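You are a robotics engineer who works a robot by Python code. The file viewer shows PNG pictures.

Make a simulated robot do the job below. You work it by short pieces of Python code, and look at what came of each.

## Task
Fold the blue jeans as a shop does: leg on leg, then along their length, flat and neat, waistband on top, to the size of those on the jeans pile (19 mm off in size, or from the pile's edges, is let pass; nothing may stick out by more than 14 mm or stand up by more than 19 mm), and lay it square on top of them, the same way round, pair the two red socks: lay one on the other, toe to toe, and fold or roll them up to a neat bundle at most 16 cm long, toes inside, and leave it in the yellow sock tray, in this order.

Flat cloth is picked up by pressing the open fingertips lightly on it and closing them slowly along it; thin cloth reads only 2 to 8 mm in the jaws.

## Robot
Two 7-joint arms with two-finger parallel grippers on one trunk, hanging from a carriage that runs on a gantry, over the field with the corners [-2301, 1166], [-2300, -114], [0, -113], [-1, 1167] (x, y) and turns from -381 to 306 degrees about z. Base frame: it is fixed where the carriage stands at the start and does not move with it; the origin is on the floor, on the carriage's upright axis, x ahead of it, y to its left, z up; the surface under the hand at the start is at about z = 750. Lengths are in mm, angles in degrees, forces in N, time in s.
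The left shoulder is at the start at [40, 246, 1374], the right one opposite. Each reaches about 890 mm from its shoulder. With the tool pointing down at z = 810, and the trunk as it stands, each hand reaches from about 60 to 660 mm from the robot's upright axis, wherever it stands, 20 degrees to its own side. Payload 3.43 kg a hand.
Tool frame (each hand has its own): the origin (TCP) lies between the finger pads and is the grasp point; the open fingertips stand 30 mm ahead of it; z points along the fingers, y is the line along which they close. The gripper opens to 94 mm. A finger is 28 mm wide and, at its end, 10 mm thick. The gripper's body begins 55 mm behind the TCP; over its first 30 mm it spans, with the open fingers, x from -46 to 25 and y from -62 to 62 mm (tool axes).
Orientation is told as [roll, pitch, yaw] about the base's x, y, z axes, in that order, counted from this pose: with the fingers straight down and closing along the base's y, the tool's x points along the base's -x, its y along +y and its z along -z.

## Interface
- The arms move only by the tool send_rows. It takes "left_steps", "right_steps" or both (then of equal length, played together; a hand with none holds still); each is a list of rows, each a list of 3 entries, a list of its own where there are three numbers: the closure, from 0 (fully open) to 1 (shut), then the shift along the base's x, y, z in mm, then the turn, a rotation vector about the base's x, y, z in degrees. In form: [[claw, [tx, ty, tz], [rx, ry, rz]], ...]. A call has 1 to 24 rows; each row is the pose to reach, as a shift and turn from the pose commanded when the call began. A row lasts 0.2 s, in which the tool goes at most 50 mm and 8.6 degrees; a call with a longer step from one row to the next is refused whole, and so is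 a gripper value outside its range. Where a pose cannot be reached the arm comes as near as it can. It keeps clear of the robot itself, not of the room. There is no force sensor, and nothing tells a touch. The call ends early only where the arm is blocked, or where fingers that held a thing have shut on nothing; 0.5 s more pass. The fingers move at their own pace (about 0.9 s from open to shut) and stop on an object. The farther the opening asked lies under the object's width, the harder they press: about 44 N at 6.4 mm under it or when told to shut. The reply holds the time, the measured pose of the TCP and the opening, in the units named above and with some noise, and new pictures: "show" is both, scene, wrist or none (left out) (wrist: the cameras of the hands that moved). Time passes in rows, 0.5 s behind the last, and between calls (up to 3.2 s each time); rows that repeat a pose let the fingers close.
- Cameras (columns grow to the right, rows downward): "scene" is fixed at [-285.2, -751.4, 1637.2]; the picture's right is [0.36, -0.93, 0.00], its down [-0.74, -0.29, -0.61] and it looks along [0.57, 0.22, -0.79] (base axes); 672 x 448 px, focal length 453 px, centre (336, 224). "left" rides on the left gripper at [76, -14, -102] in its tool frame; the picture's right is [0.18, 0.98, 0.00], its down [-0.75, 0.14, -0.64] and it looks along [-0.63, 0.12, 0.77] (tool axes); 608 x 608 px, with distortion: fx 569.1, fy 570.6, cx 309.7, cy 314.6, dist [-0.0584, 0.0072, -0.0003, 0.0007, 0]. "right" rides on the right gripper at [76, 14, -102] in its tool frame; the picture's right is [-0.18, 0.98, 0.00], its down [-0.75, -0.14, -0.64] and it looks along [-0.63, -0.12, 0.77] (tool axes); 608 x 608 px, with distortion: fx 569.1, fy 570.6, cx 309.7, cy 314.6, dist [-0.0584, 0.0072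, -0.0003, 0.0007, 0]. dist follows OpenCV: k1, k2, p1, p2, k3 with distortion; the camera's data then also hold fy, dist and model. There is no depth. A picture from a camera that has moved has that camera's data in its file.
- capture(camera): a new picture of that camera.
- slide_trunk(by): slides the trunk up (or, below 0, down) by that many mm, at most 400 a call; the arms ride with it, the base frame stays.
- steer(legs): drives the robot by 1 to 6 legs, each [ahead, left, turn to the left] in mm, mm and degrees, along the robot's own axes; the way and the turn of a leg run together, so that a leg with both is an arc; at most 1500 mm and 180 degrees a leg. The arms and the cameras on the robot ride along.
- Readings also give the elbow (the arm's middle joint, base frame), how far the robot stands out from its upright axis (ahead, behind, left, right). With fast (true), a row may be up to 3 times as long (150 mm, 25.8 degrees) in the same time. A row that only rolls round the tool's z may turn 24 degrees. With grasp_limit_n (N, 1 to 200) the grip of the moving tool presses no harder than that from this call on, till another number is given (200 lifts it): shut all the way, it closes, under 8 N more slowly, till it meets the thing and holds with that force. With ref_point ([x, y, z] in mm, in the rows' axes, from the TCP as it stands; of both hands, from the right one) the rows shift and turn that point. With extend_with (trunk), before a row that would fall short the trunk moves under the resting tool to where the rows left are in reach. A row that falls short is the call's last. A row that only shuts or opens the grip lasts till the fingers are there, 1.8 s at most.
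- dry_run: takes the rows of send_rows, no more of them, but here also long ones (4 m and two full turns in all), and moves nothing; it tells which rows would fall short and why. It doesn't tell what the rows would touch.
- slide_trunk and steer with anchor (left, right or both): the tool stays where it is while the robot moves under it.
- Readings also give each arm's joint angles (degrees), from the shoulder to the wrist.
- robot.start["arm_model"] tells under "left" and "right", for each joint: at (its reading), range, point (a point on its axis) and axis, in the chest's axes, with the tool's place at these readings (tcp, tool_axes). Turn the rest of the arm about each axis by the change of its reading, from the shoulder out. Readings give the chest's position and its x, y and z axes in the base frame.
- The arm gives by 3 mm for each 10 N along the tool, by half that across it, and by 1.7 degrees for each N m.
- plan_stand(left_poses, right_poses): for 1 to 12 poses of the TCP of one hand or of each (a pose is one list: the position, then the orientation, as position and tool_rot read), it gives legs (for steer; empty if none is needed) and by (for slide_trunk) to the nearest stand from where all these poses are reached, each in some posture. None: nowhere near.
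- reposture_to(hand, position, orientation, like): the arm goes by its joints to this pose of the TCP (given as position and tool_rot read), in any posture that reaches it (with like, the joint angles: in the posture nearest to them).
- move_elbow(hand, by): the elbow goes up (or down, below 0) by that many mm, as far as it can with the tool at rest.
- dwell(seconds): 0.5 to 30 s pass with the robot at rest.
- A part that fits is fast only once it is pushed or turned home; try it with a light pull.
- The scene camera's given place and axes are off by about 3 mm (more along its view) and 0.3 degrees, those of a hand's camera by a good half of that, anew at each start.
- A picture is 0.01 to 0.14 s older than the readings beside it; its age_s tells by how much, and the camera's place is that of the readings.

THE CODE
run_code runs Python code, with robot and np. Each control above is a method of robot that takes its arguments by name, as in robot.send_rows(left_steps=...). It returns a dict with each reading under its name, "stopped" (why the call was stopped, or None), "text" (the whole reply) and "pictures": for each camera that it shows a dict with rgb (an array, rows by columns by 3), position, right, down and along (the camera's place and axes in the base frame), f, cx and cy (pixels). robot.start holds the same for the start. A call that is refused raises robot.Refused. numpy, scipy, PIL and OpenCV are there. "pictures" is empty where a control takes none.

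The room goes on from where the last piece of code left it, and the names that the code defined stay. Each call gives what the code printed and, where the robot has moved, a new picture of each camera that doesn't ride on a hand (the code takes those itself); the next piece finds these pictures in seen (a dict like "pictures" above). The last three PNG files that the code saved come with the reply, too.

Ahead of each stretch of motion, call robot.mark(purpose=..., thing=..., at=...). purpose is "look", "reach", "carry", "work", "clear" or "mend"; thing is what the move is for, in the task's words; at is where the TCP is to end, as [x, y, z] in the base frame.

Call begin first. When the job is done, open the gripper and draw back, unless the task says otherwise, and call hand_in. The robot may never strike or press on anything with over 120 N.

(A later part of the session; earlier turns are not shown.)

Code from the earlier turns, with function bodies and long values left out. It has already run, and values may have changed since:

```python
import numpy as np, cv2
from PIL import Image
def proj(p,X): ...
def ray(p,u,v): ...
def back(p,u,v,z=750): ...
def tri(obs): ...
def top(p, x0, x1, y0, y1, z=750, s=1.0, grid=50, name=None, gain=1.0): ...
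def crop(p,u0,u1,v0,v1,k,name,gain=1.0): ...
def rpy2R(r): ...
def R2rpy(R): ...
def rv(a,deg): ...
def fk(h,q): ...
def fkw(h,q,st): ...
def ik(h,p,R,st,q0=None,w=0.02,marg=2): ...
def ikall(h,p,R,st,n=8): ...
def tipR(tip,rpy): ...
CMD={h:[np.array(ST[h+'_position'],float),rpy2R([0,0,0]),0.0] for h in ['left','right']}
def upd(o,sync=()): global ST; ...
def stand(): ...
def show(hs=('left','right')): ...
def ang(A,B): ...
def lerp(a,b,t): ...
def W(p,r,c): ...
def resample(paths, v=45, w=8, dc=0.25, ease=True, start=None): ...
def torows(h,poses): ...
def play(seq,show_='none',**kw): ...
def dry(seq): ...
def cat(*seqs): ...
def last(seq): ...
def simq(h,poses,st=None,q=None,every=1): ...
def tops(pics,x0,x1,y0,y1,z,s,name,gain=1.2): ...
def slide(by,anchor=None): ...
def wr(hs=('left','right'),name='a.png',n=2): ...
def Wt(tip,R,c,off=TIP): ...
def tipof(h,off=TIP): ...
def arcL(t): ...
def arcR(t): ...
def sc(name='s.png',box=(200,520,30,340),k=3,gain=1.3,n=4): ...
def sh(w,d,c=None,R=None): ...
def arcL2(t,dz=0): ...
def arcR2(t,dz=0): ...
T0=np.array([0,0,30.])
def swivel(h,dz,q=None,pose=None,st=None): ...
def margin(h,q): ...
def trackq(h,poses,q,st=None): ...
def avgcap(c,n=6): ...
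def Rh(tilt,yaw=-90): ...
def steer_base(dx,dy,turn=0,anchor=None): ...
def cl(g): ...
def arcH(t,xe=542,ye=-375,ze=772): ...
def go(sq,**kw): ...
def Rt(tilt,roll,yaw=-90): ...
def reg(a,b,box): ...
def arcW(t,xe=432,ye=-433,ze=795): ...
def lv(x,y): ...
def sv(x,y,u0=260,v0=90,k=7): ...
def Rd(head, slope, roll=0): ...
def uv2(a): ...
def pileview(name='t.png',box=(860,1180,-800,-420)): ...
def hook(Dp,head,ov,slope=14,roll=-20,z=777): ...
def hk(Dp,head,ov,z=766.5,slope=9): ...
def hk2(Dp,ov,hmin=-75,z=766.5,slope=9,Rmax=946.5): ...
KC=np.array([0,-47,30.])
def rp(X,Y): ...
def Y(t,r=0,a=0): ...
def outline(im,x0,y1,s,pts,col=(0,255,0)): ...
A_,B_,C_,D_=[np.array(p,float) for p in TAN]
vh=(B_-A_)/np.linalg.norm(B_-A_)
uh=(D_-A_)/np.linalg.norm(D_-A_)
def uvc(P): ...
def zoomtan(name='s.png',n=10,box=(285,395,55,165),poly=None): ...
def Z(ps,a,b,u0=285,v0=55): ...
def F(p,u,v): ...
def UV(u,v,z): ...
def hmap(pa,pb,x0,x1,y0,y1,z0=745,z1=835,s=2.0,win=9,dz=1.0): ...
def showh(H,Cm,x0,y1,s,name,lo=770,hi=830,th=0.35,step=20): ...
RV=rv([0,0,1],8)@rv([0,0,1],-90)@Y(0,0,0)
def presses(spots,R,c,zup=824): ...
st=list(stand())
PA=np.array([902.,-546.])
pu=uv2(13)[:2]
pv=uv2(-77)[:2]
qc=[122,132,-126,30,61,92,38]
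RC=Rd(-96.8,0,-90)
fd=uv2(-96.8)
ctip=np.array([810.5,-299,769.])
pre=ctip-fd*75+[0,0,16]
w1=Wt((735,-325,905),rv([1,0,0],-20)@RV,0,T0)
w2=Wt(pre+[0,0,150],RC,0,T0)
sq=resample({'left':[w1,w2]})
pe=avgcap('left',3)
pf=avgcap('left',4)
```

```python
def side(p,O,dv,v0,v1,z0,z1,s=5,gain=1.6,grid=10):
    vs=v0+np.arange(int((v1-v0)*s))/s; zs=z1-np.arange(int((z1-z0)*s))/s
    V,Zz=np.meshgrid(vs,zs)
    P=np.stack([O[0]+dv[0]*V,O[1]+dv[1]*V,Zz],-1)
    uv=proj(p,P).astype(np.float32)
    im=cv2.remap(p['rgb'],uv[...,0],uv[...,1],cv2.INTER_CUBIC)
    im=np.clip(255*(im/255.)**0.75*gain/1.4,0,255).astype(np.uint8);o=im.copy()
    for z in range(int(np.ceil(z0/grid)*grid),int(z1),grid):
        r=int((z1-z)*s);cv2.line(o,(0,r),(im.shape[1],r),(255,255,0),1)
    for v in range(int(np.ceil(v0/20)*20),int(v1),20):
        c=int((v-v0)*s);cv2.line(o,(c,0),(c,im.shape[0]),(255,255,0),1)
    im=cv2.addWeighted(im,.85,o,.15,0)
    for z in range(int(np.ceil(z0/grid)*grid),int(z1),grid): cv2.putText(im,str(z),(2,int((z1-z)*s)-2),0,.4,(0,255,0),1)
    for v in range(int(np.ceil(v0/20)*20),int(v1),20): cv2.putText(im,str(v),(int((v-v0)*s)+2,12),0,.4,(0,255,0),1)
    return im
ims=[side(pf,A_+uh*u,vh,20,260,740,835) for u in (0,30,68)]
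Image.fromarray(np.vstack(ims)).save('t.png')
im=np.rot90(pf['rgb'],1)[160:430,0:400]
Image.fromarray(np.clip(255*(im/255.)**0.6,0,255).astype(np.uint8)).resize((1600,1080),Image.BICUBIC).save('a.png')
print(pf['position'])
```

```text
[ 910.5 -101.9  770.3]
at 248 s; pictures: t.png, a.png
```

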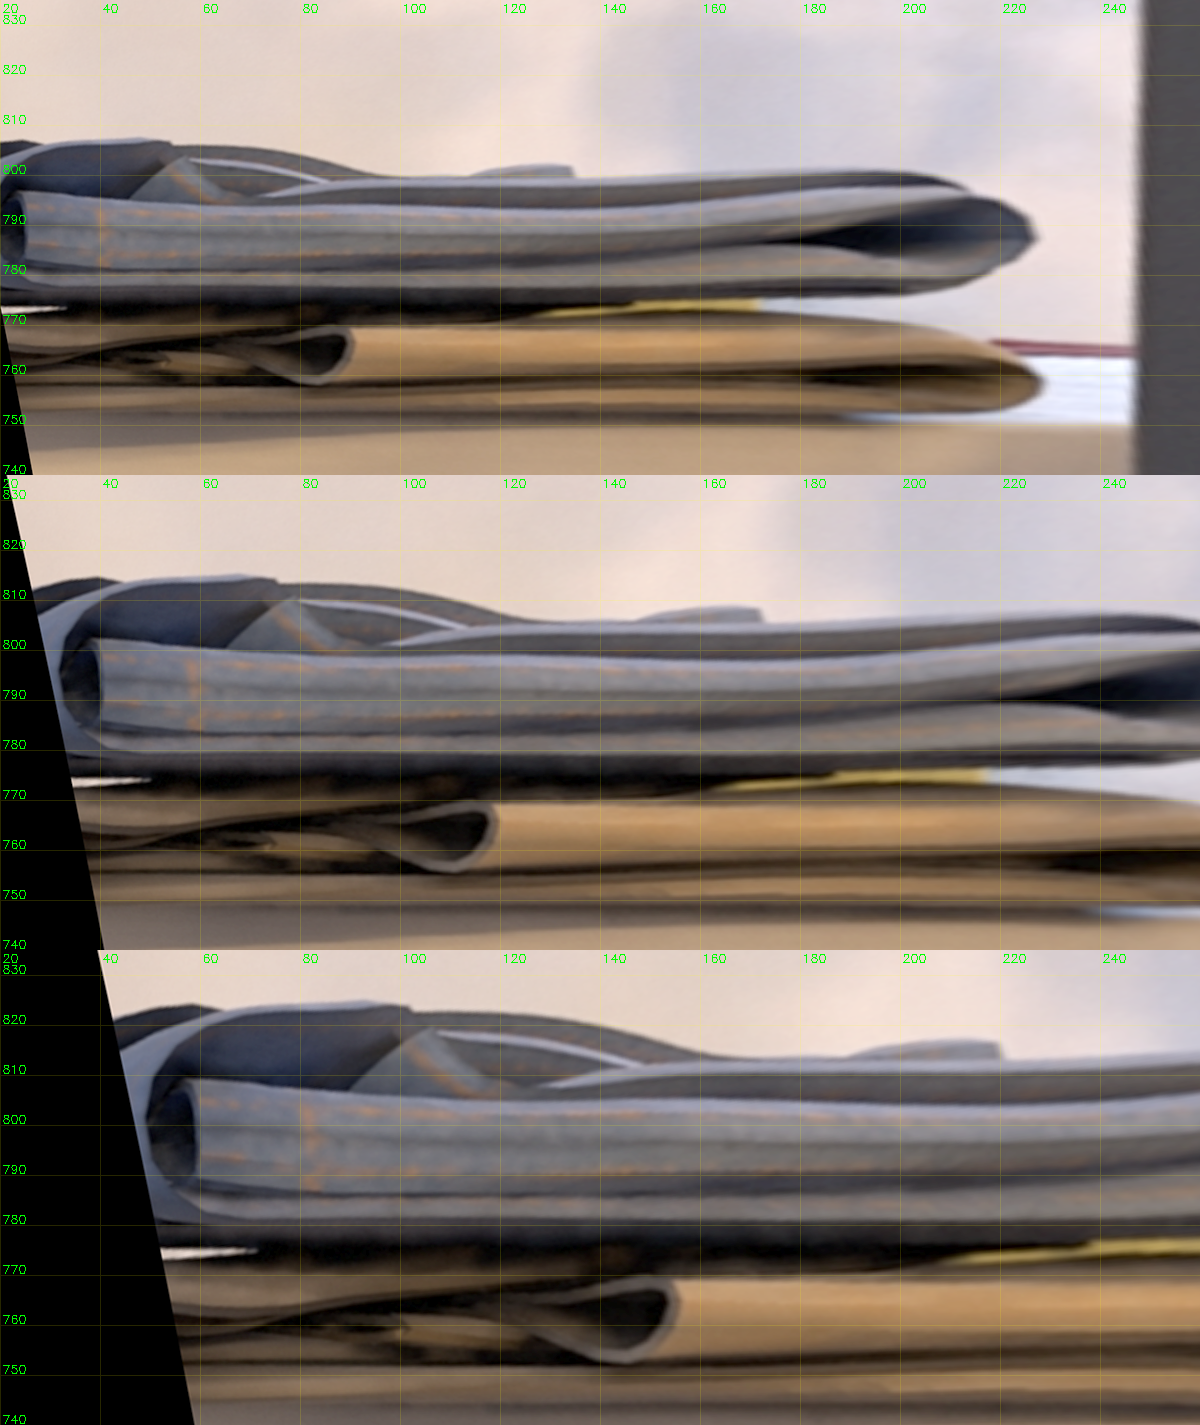

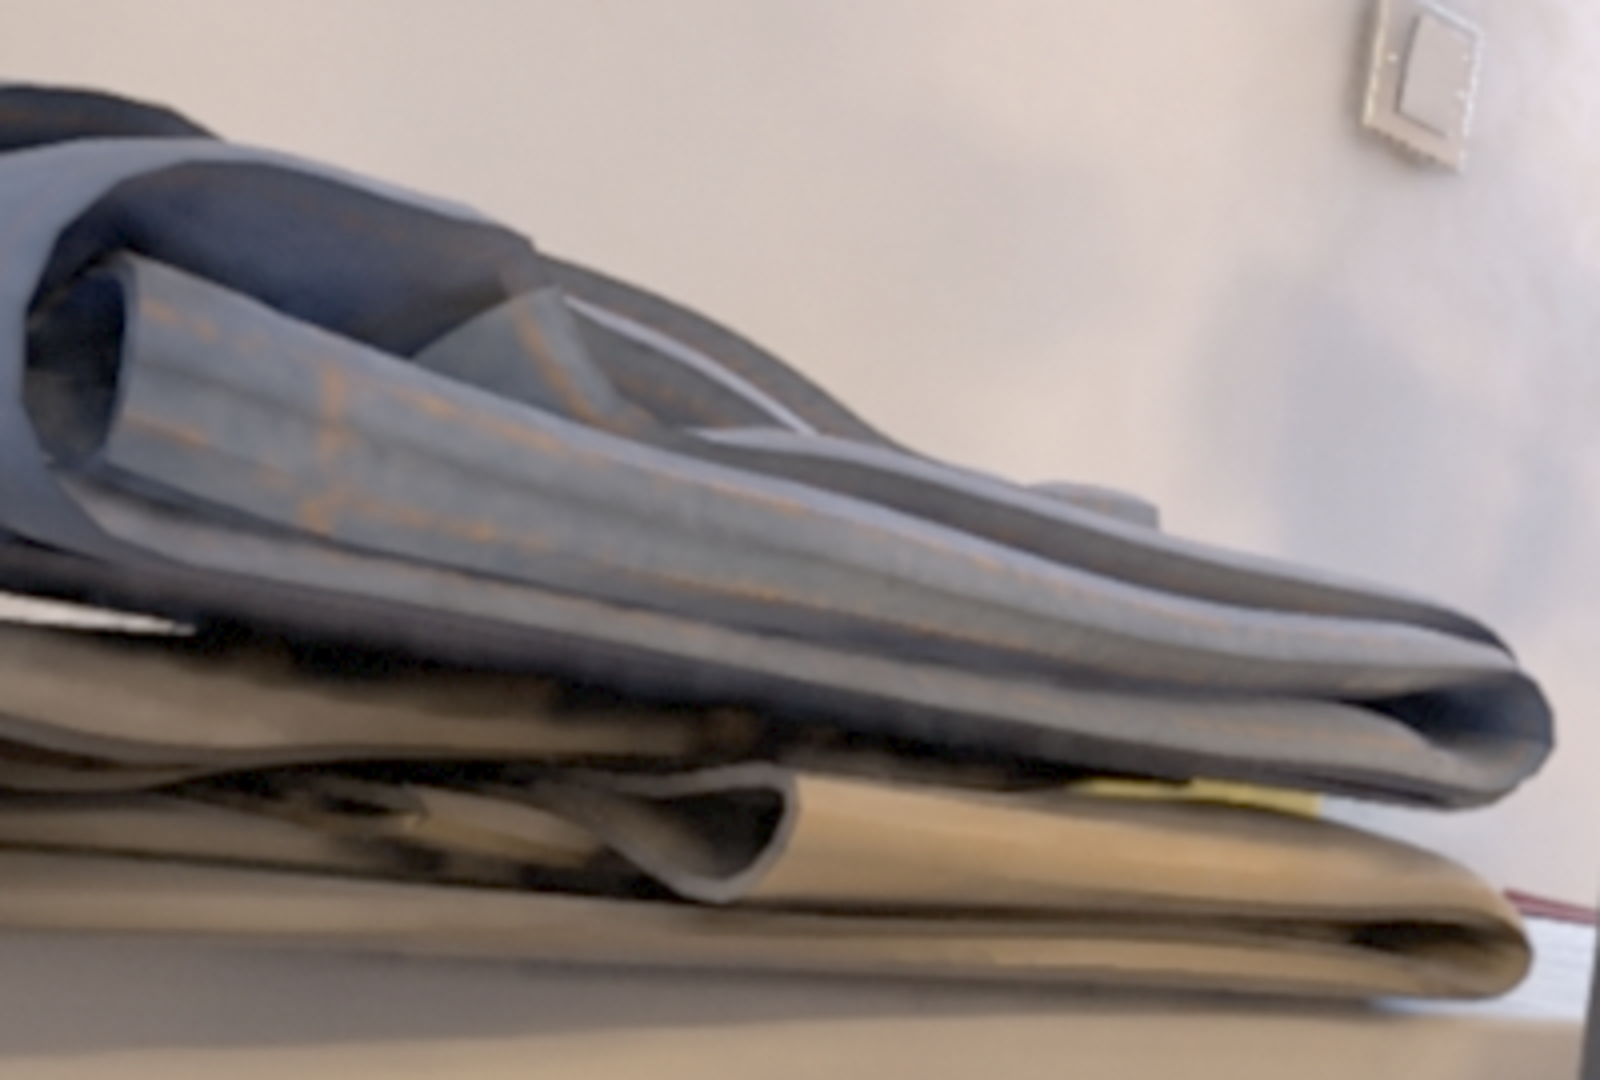

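```python
ctip=np.array([801.,-299,769.5]); print(uvc(ctip))
robot.mark(purpose='reach',thing='blue jeans on the tan jeans',at=[804,-269,770])
w1=Wt(ctip-fd*45+[0,0,12],RC,0,T0); w2=Wt(ctip-fd*8+[0,0,8],RC,0,T0); w3=Wt(ctip,RC,cl(88),T0); w4=Wt(ctip,RC,cl(40),T0); w5=Wt(ctip,RC,cl(20),T0)
sq=resample({'left':[w1,w2,w3]},v=[22,18,6]); sq=cat(sq,resample({'left':[w4,w5]},dc=0.09,ease=False,start=last(sq)))
sq['left']+= [sh(w5,[0,0,0],1.0)]
o=go(sq,grasp_limit_n=200)
show(['left'])
pg=avgcap('left',3); Image.fromarray(np.clip(255*(np.rot90(pg['rgb'],1)/255.)**0.7,0,255).astype(np.uint8)).save('a.png')
ps=zoomtan()
```

```text
[34. 88.]
dry 17 every row is in reach
t 271.6 stopped None stand [ 4.000e-01 -1.101e+02  9.601e+02 -1.008e+02]
  left [804.3, -269.2, 770.4] [91.6, 0.2, 173.1] gap 36.9 err [-0.3  0.   0.9] q [111.8, 138.3, -128.9, 46.3, 61.4, 79.9, 33.0] el [514.0, -33.0, 854.0]
at 280 s; pictures: scene, a.png, s.png
```

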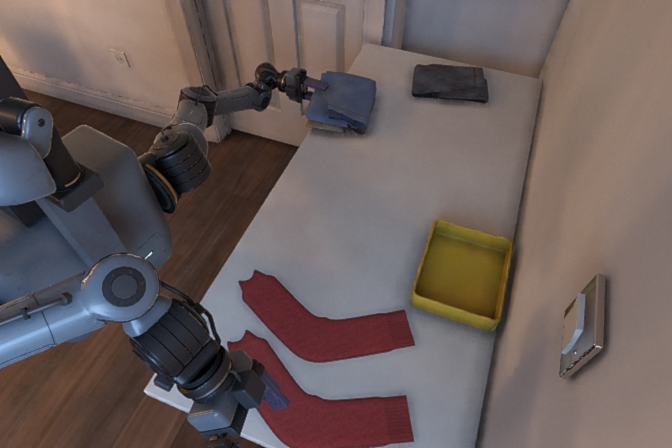

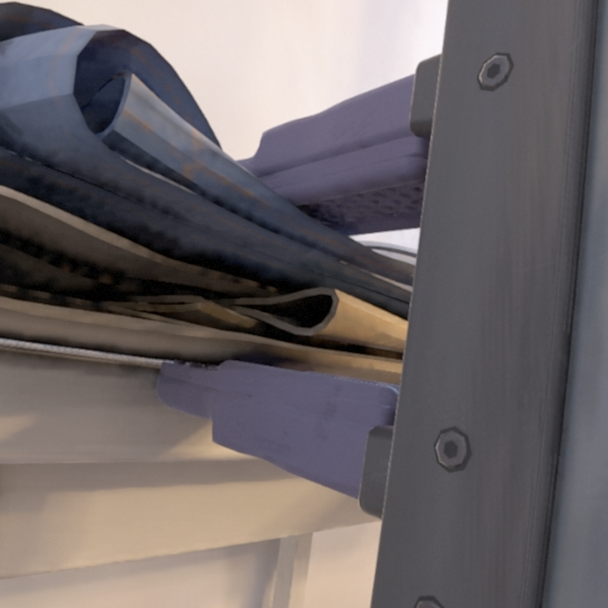

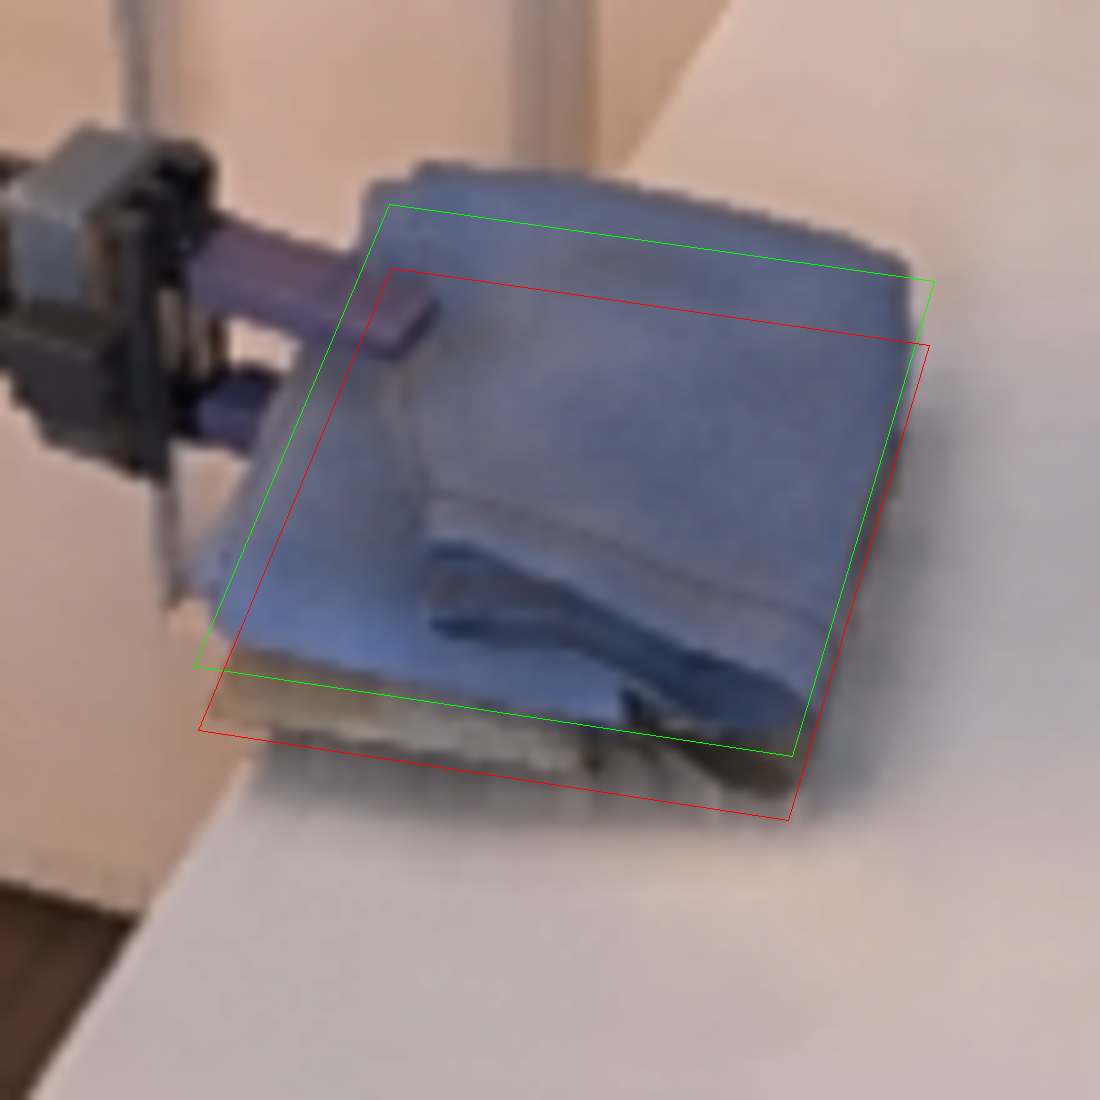

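```python
robot.mark(purpose='carry',thing='blue jeans on the tan jeans',at=[804,-269,797])
w1=Wt(ctip+[0,0,30],Rd(-96.8,-5,-90),1,T0)
o=go(resample({'left':[w1]},v=7,w=2))
show(['left'])
ph=avgcap('left',2); Image.fromarray(np.clip(255*(np.rot90(ph['rgb'],1)/255.)**0.7,0,255).astype(np.uint8)).save('a.png')
ps=zoomtan(n=4,box=(285,395,45,155))
```

```text
dry 5 every row is in reach
t 282.3 stopped None stand [-6.000e-01 -1.099e+02  9.601e+02 -1.008e+02]
  left [804.3, -269.4, 795.3] [93.8, 0.1, 173.0] gap 36.6 err [-0.2 -0.1 -1.6] q [110.0, 138.9, -125.4, 48.8, 61.3, 79.0, 34.9] el [513.0, -27.0, 861.0]
at 286 s; pictures: scene, a.png, s.png
```

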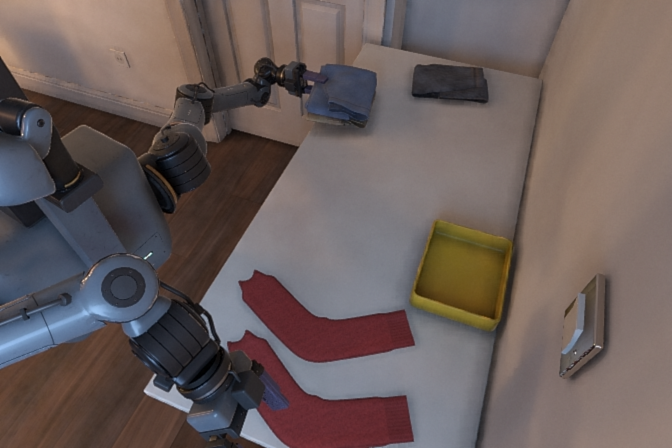

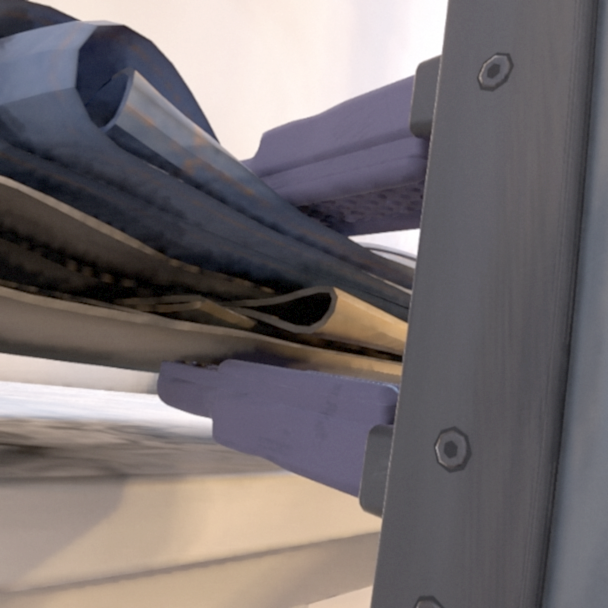

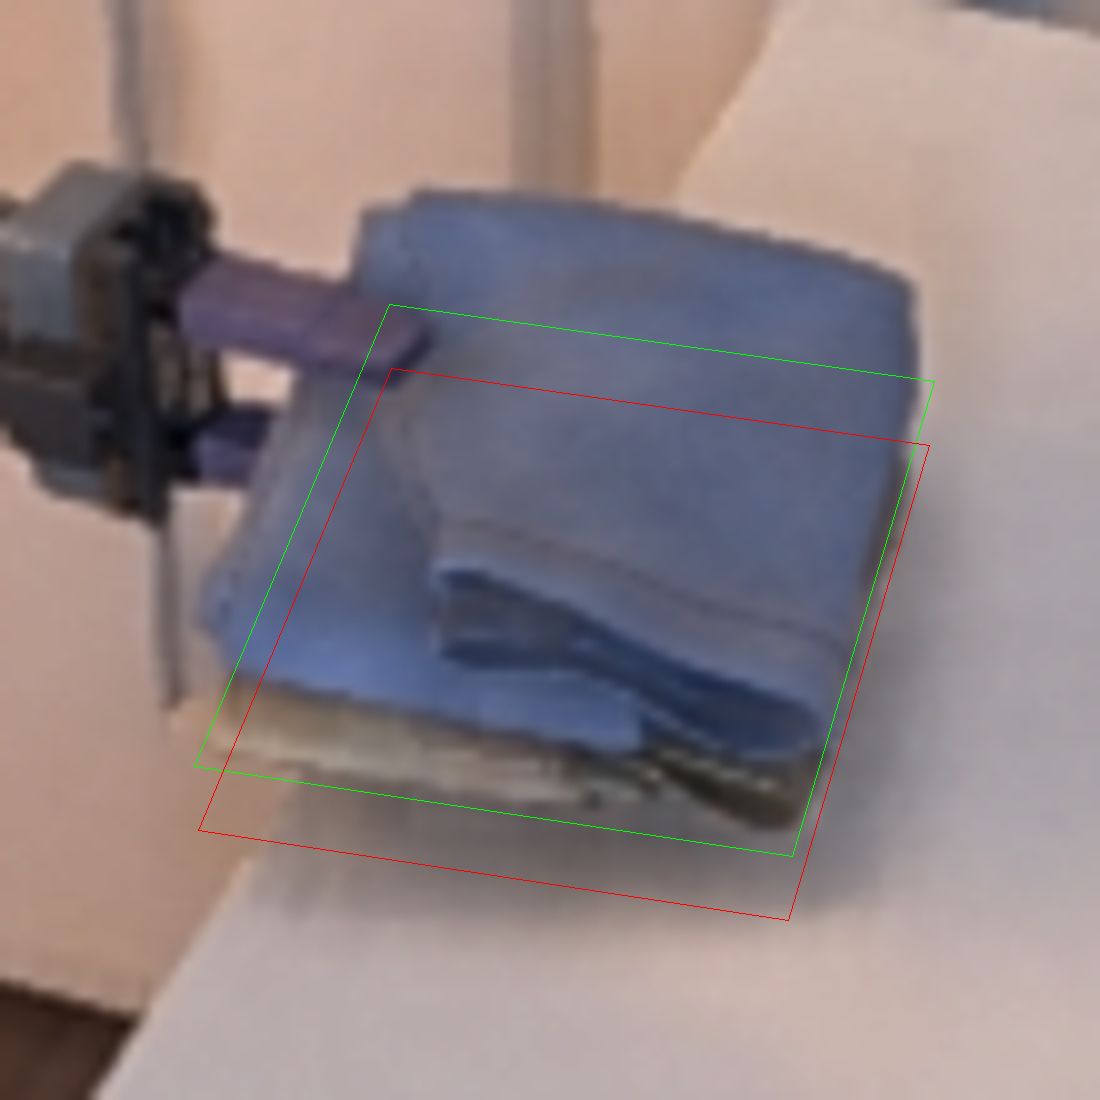

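```python
PA=np.array([902.,-546.]); pu=uv2(12.5)[:2]; pv=uv2(-77.5)[:2]
dst=np.r_[PA+pu*(-9)+pv*88,808]; print(dst)
robot.mark(purpose='carry',thing='blue jeans on the tan jeans',at=[882,-633,806])
wps=[Wt((825,-320,812),Rd(-88,-5,-90),1,T0),Wt((860,-380,818),Rd(-66,-5,-90),1,T0),Wt((888,-470,820),Rd(-38,-5,-90),1,T0),Wt((903,-570,817),Rd(-13,-5,-90),1,T0),Wt(dst,Rd(-2.3,-5,-90),1,T0)]
sq=resample({'left':wps},v=22,w=4.5)
simq('left',sq['left'],every=5)
o=go(sq)
show(['left'])
ph=avgcap('left',2); Image.fromarray(np.clip(255*(np.rot90(ph['rgb'],1)/255.)**0.7,0,255).astype(np.uint8)).save('a.png')
DARK=[tuple(PA),tuple(PA+pv*235),tuple(PA+pv*235+pu*178),tuple(PA+pu*178)]
ps=zoomtan(n=4,box=(385,505,25,125),poly=DARK)
```

```text
[ 912.26002196 -633.86200515  808.        ]
left 0 [ 809. -275.  800.] 0.0 0.0 [ 108.  139. -127.   50.   62.   74.   35.] [513. -25. 867.]
left 5 [ 841. -335.  814.] 0.0 0.0 [  86.  136. -131.   73.   56.   27.   19.] [523. -17. 956.]
left 10 [ 857. -409.  817.] 0.0 0.0 [  81.  132. -124.   89.   45.   -9.    6.] [537. -43. 974.]
left 15 [ 868. -498.  816.] 0.0 0.0 [  89.  118. -122.   88.   38.  -44.   -2.] [ 566. -123.  946.]
left 20 [ 878. -600.  810.] 0.0 0.0 [ 100.   92. -131.   67.   12.  -70.   19.] [ 565. -272.  942.]
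left 22 [ 882. -633.  805.] 0.0 0.0 [  88.   81. -119.   53.  -13.  -71.   41.] [ 544. -335.  943.]
dry 23 every row is in reach
t 293.0 stopped None stand [-5.000e-01 -1.095e+02  9.592e+02 -1.008e+02]
  left [881.9, -632.4, 804.3] [93.5, -0.1, -92.6] gap 36.6 err [-0.5  0.3 -1.1] q [88.0, 82.1, -117.0, 54.4, -13.1, -70.0, 40.3] el [546.0, -330.0, 942.0]
at 297 s; pictures: scene, a.png, s.png
```

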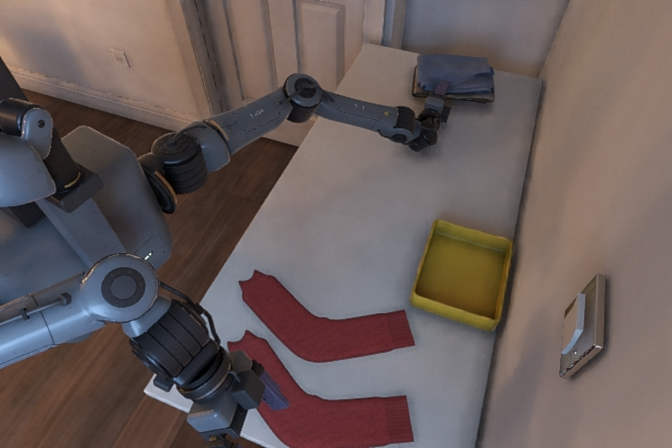

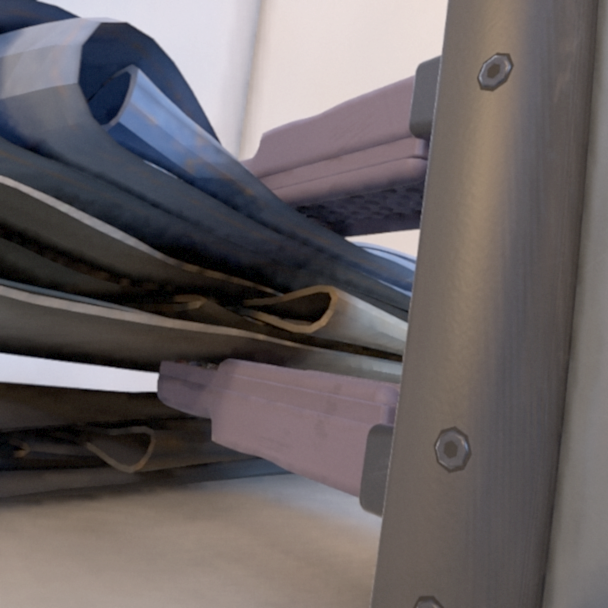

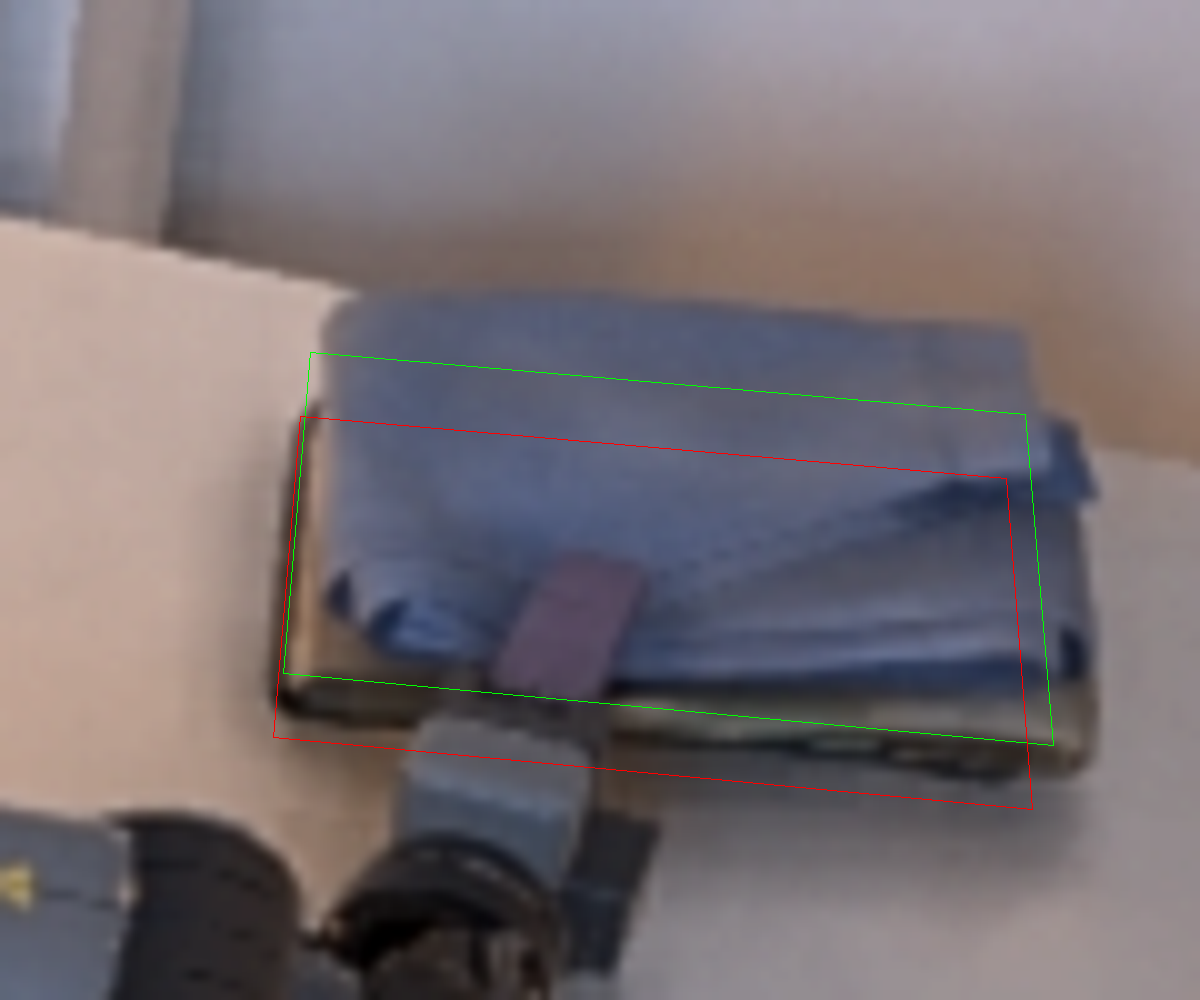

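```python
def Q(p,x,y): return (p,607-y,x)
X,e=tri([Q(pf,197.5,353.7),Q(pg,334,289)]);print('tan loop on table',X.round(1),np.round(e,1),uvc(X))
im=np.rot90(ph['rgb'],1)[260:520,0:400]
Image.fromarray(np.clip(255*(im/255.)**0.45,0,255).astype(np.uint8)).resize((1600,1040),Image.BICUBIC).save('a.png')
print(ph['position'])
def duv(P): return np.round([(P[:2]-PA)@pu,(P[:2]-PA)@pv,P[2]],1)
for z in (762,764,766,768,770): print(z,duv(back(*Q(ph,155,429),z)))
for x,y in ((5,499),(100,490),(200,481),(280,474)): print(duv(back(*Q(ph,x,y),751)))
```

```text
tan loop on table [ 802.4 -256.3  770.6] [1.5 1.5] [-8. 80.]
[ 784.2 -551.9  783. ]
762 [ 66.1 138.1 762. ]
764 [ 48.7 123.1 764. ]
766 [ 31.3 108.  766. ]
768 [ 14.  93. 768.]
770 [ -3.4  78.  770. ]
[ 16.2  53.2 751. ]
[ 17.8  80.2 751. ]
[ 18.8 118.8 751. ]
[ 18.8 161.5 751. ]
at 297 s; pictures: a.png
```

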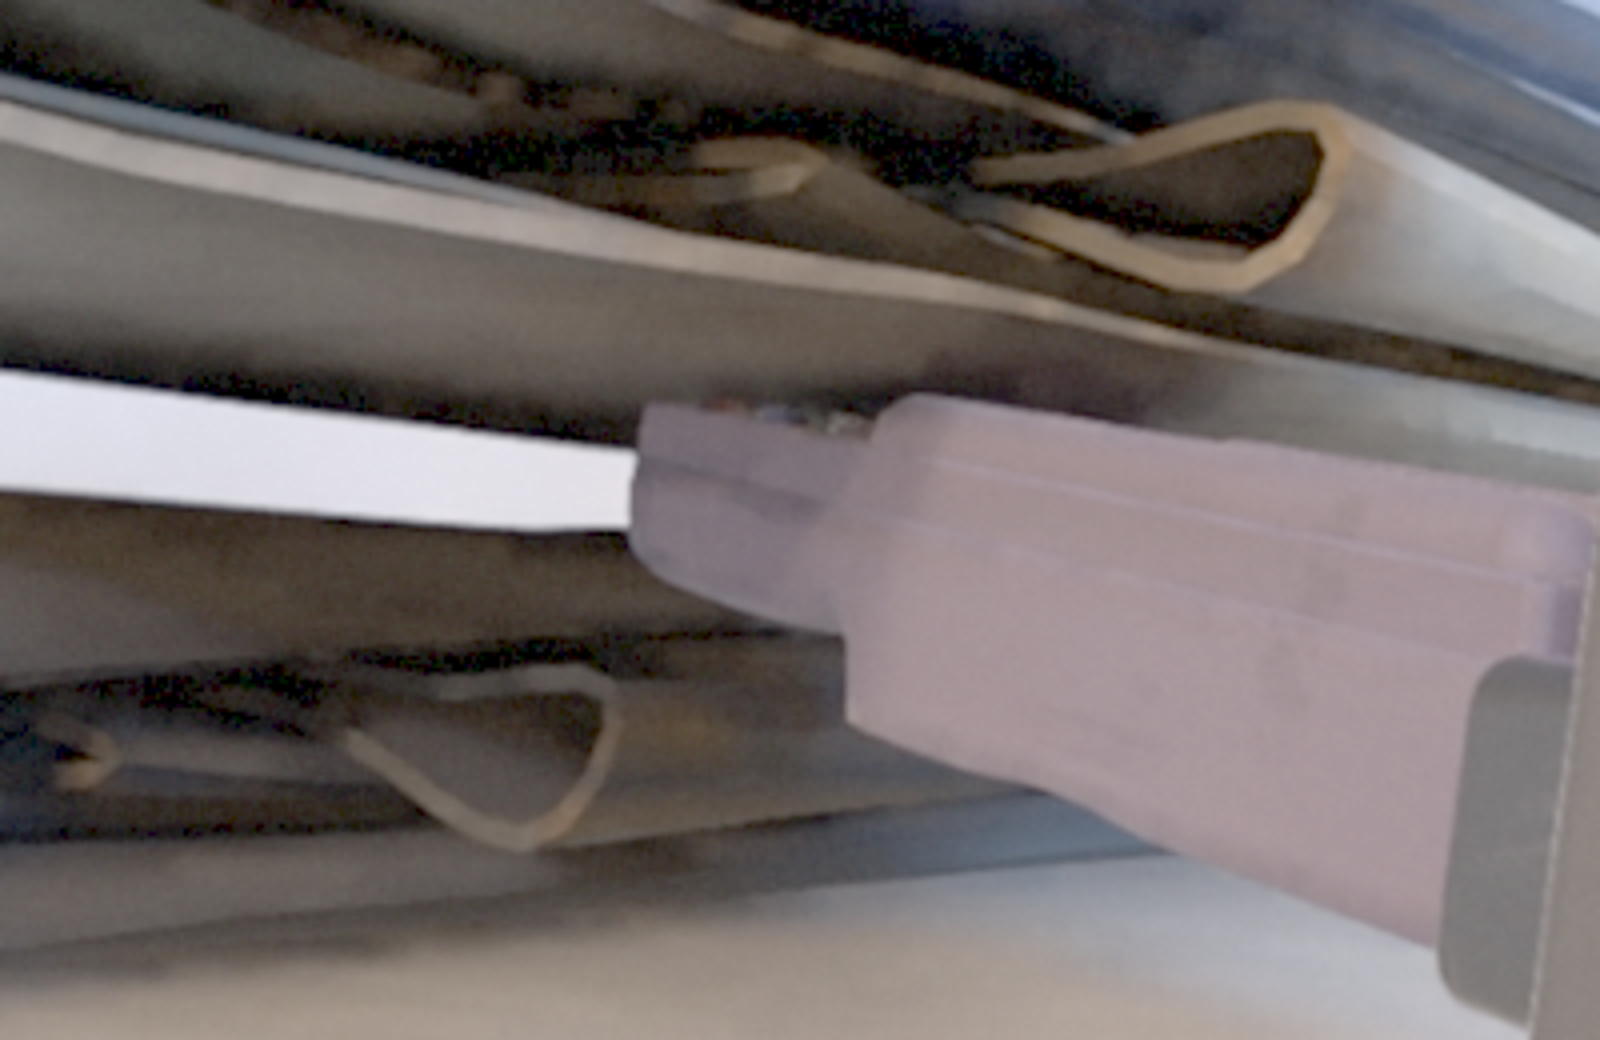

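```python
Rn=Rd(-2.3,-5,-90)
R1=rv(np.r_[pv,0],-11)@Rn
print('finger dir',(R1@[0,0,1.]).round(3),'x',(R1@[1.,0,0]).round(3))
tp=np.r_[PA+pu*(-5.5)+pv*87,810.5]
robot.mark(purpose='carry',thing='blue jeans on the tan jeans',at=[886,-632,813])
w1=Wt(tp+[0,0,4],rv(np.r_[pv,0],-6)@Rn,1,T0); w2=Wt(tp,R1,1,T0)
if (R1@[0,0,1.])[2]<0:
    o=go(resample({'left':[w1,w2]},v=5,w=1.6))
    show(['left'])
    pi_=avgcap('left',2); Image.fromarray(np.clip(255*(np.rot90(pi_['rgb'],1)/255.)**0.6,0,255).astype(np.uint8)).save('a.png')
    ps=zoomtan(n=4,box=(385,505,25,125),poly=DARK)
    print(R2rpy(CMD['left'][1]))
```

```text
finger dir [ 0.994 -0.04  -0.098] x [ 0.036  0.998 -0.049]
dry 8 every row is in reach
t 299.9 stopped None stand [ 2.000e-01 -1.102e+02  9.592e+02 -1.008e+02]
  left [886.3, -630.7, 813.6] [85.2, -2.2, -92.4] gap 36.3 err [0.7 0.2 0.2] q [90.7, 84.8, -110.1, 56.2, -22.4, -65.7, 41.8] el [552.0, -318.0, 949.0]
[ 84.35646704  -2.79378051 -92.03970717]
at 302 s; pictures: scene, a.png, s.png
```

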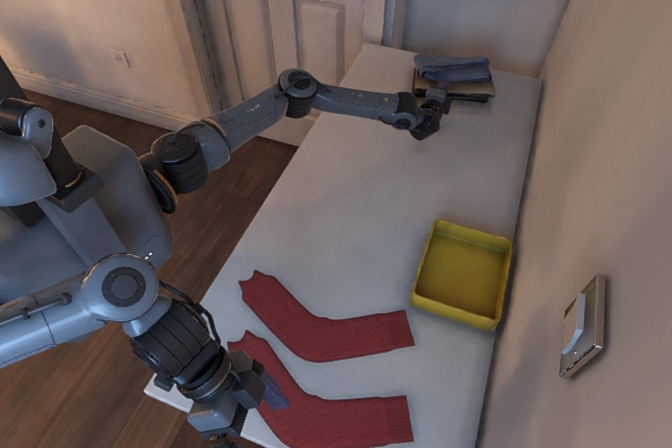

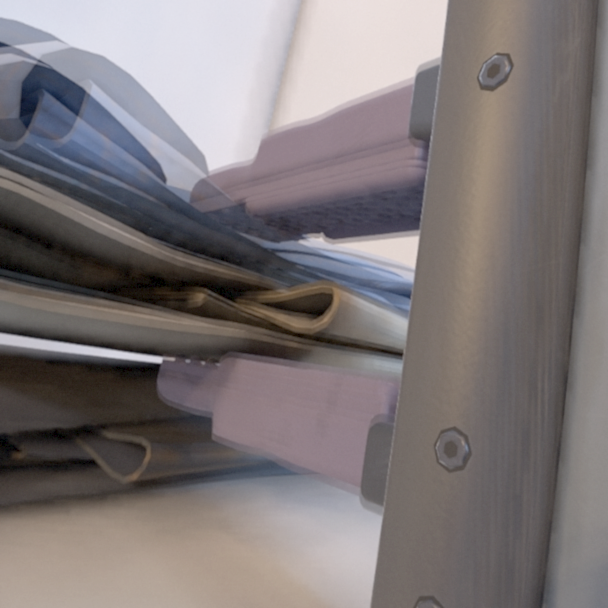

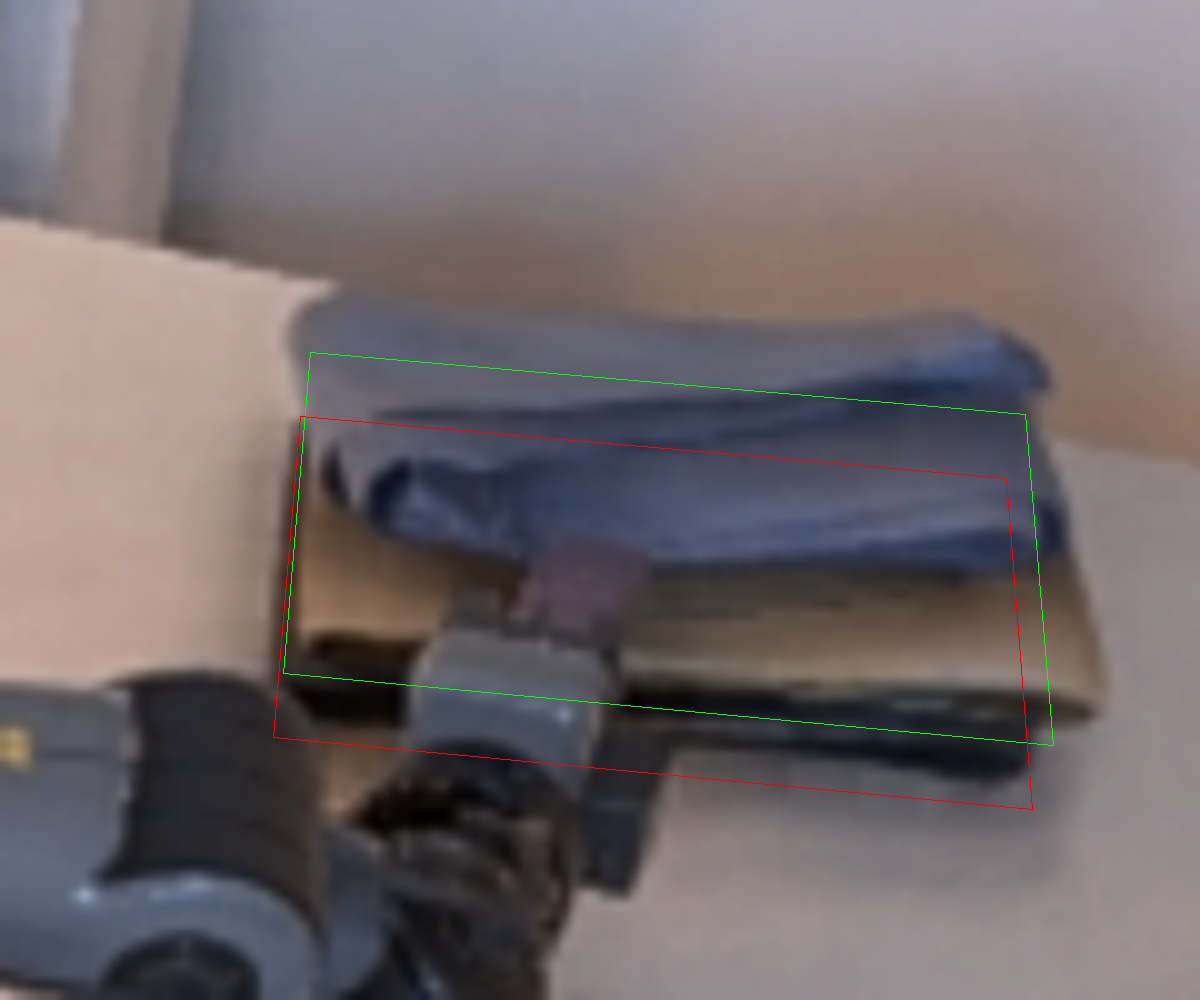

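```python
o=robot.capture(camera='left'); print(o['text'][:1500])
pi_=avgcap('left',2); Image.fromarray(np.clip(255*(np.rot90(pi_['rgb'],1)/255.)**0.6,0,255).astype(np.uint8)).save('a.png')
ps=zoomtan(n=4,box=(385,505,25,125),poly=DARK)
```

```text
taken
at 302 s; pictures: a.png, s.png
```

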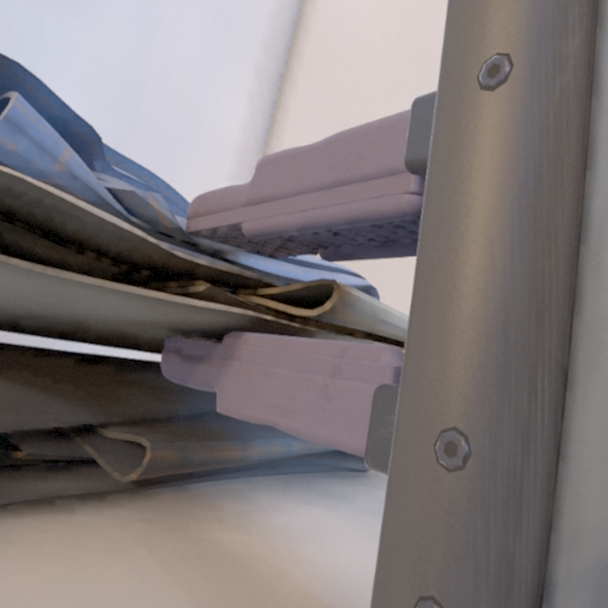

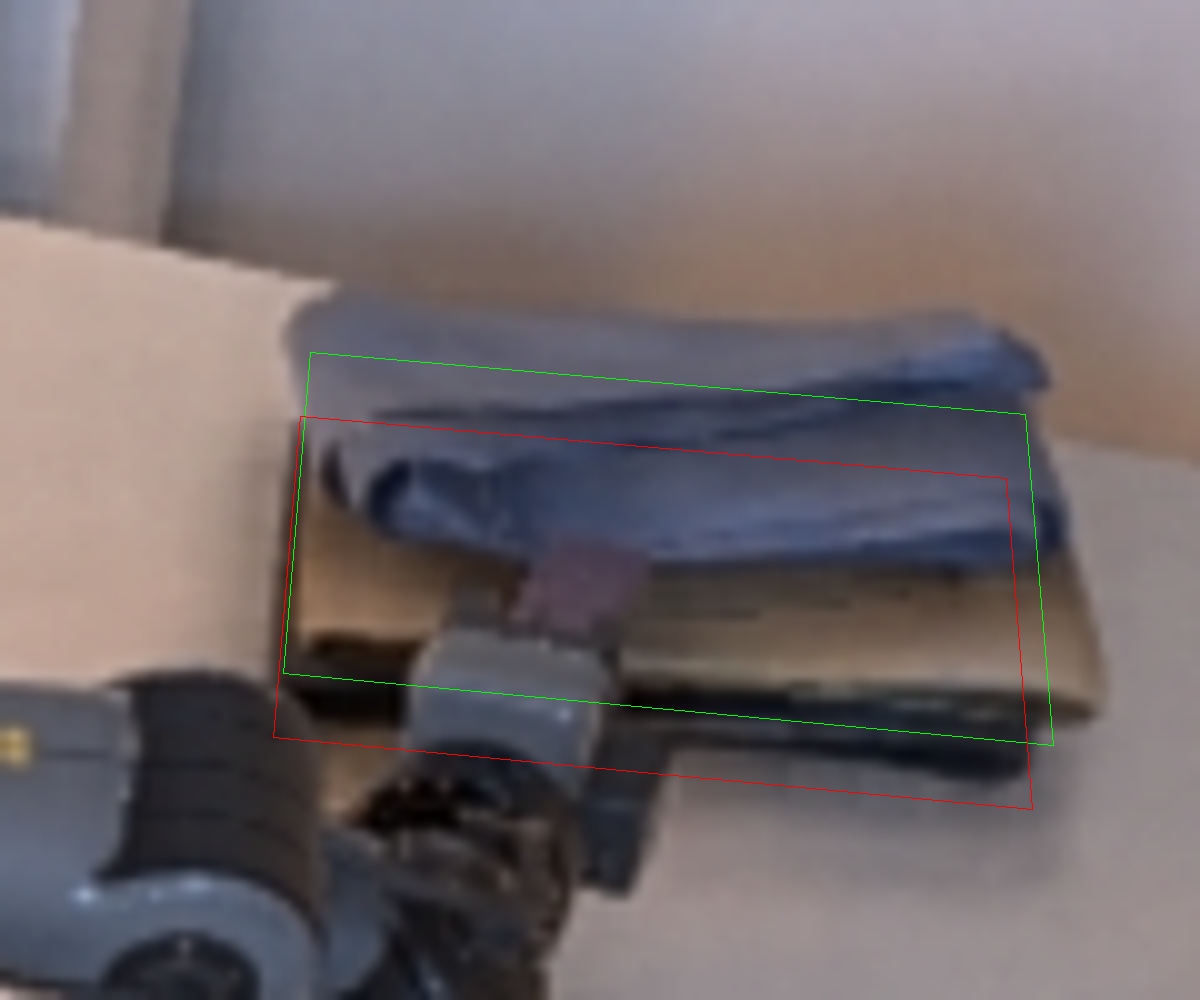

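```python
robot.mark(purpose='carry',thing='tan jeans with the blue jeans on it',at=[886,-631,815])
R2=rv(np.r_[pv,0],-13.5)@Rn
t2=np.r_[PA+pu*(-6)+pv*85,805.]
w1=Wt(t2,R2,1,T0)
w2=Wt(t2+[0,0,0],R2,cl(22),T0)
w3=Wt(t2+[0,0,6.5],rv(np.r_[pv,0],-11.5)@Rn,0,T0)
sq=resample({'left':[w1]},v=2.5,w=1.0)
sq['left']+=[w2]
sq=cat(sq,resample({'left':[w3]},dc=0.07,ease=False,start=last(sq)))
o=go(sq)
show(['left']); print(duv(tipof('left',KC)))
pi_=avgcap('left',2); Image.fromarray(np.clip(255*(np.rot90(pi_['rgb'],1)/255.)**0.6,0,255).astype(np.uint8)).save('a.png')
ps=zoomtan(n=6,box=(385,505,25,125),poly=DARK)
```

```text
dry 16 every row is in reach
t 305.9 stopped None stand [-1.000e-01 -1.100e+02  9.592e+02 -1.008e+02]
  left [885.0, -629.0, 814.8] [83.8, -2.9, -92.3] gap 93.9 err [0.3 0.1 0.1] q [90.7, 85.6, -108.2, 57.1, -24.0, -65.4, 42.3] el [553.0, -314.0, 950.0]
[-11.3  86.1 764.9]
at 306 s; pictures: scene, a.png, s.png
```

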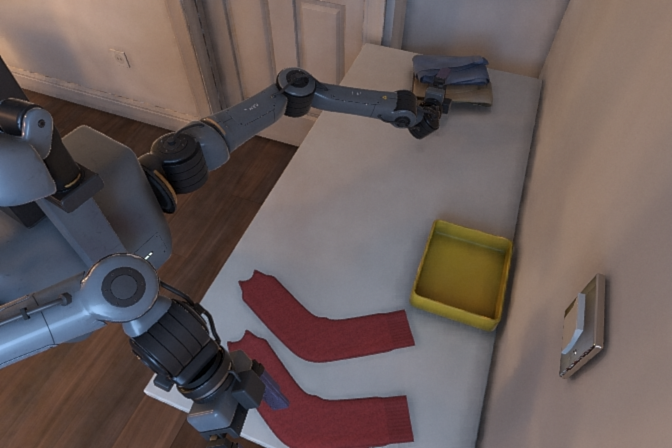

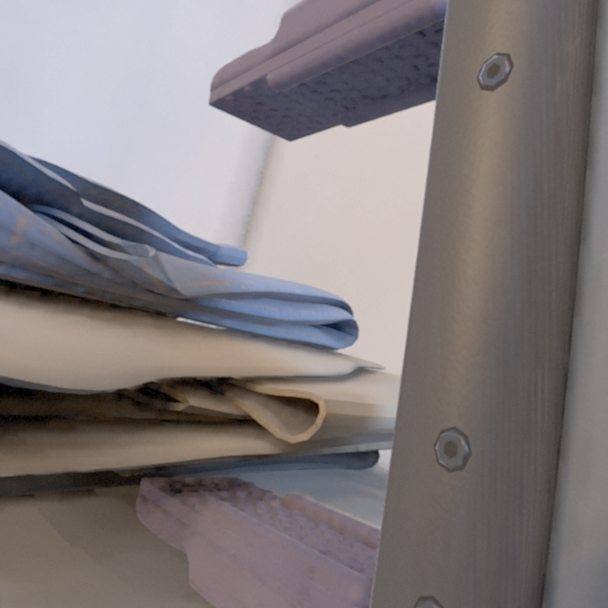

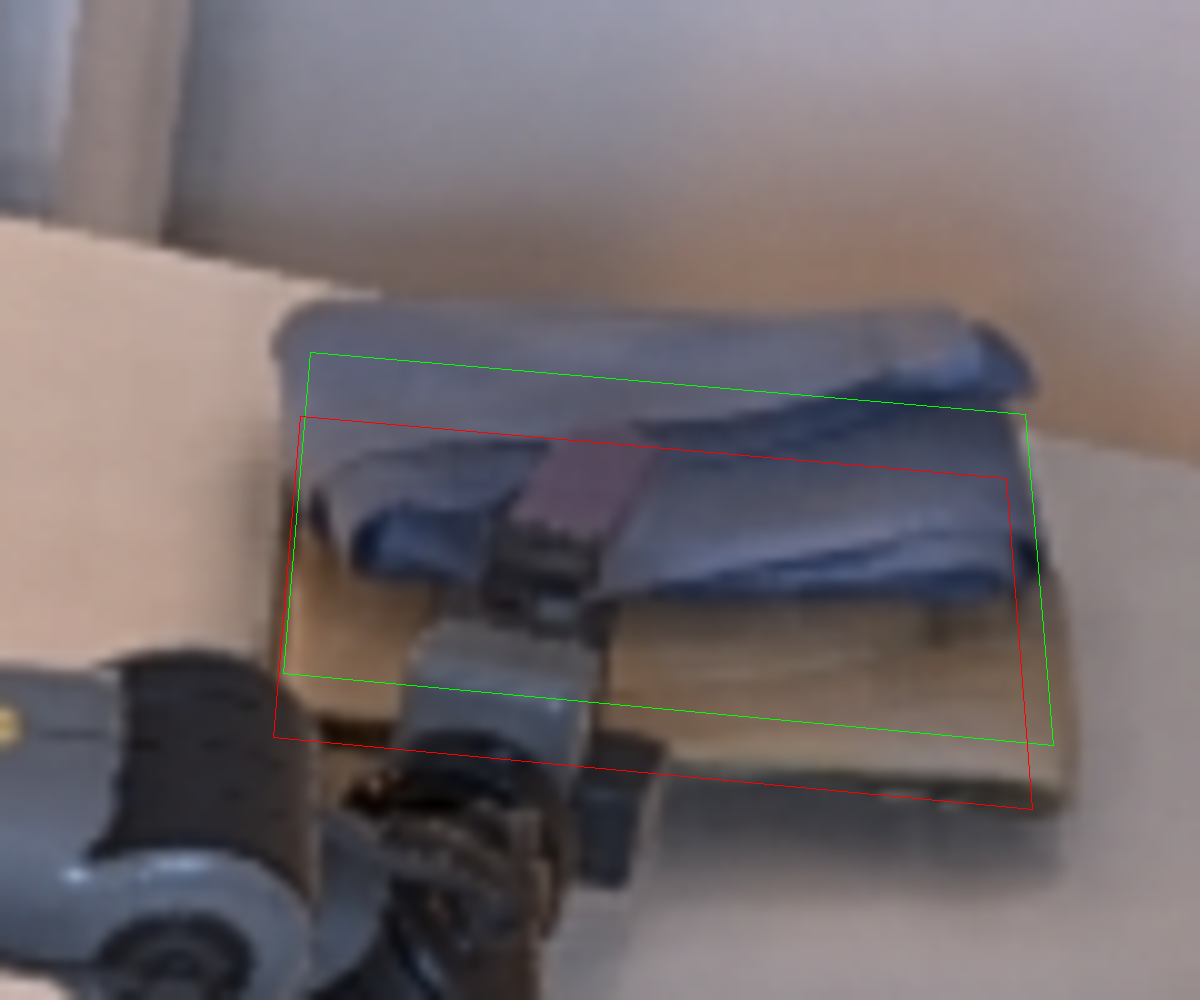

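```python
ps=avgcap('scene',12)
im1=top(ps,820,1180,-830,-470,z=797,s=2.4,gain=1.7); outline(im1,820,-470,2.4,DARK)
im2=top(ps,820,1180,-830,-470,z=820,s=2.4,gain=1.7); outline(im2,820,-470,2.4,DARK)
Image.fromarray(np.hstack([im1,im2])).save('t.png')
def ZD(ps,a,b): return Z(ps,a,b,385,25)
for nm,a,b in (('knee corner',(1040,555),(358,330)),('waist corner',(975,330),(245,252))):
    X,e=tri([ZD(ps,*a),Q(pi_,*b)]);print(nm,X.round(1),np.round(e,1),duv(X))
for a,b in ((360,575),(450,582),(680,598),(850,600),(1000,598)): print(duv(back(*ZD(ps,a,b),798)))
X,e=tri([Q(ph,155,429),Q(pi_,155,429)]) if False else (None,None)
for z in (788,790,792): print('tan loop',duv(back(*Q(pi_,325,398),z)))
print(pi_['position'])
```

```text
knee corner [ 982.7 -755.6  816.7] [1.2 1.2] [ 33.4 222.1 816.7]
waist corner [1046.3 -718.8  844.8] [3.6 3.6] [103.5 199.9 844.8]
[ 20.9  19.7 798. ]
[ 21.6  47.3 798. ]
[ 24.2 117.6 798. ]
[ 31.2 169.3 798. ]
[ 39.4 215.  798. ]
tan loop [ -9.8 142.1 788. ]
tan loop [-20.6 125.1 790. ]
tan loop [-31.4 108.2 792. ]
[ 785.1 -549.1  807.4]
at 306 s; pictures: t.png
```

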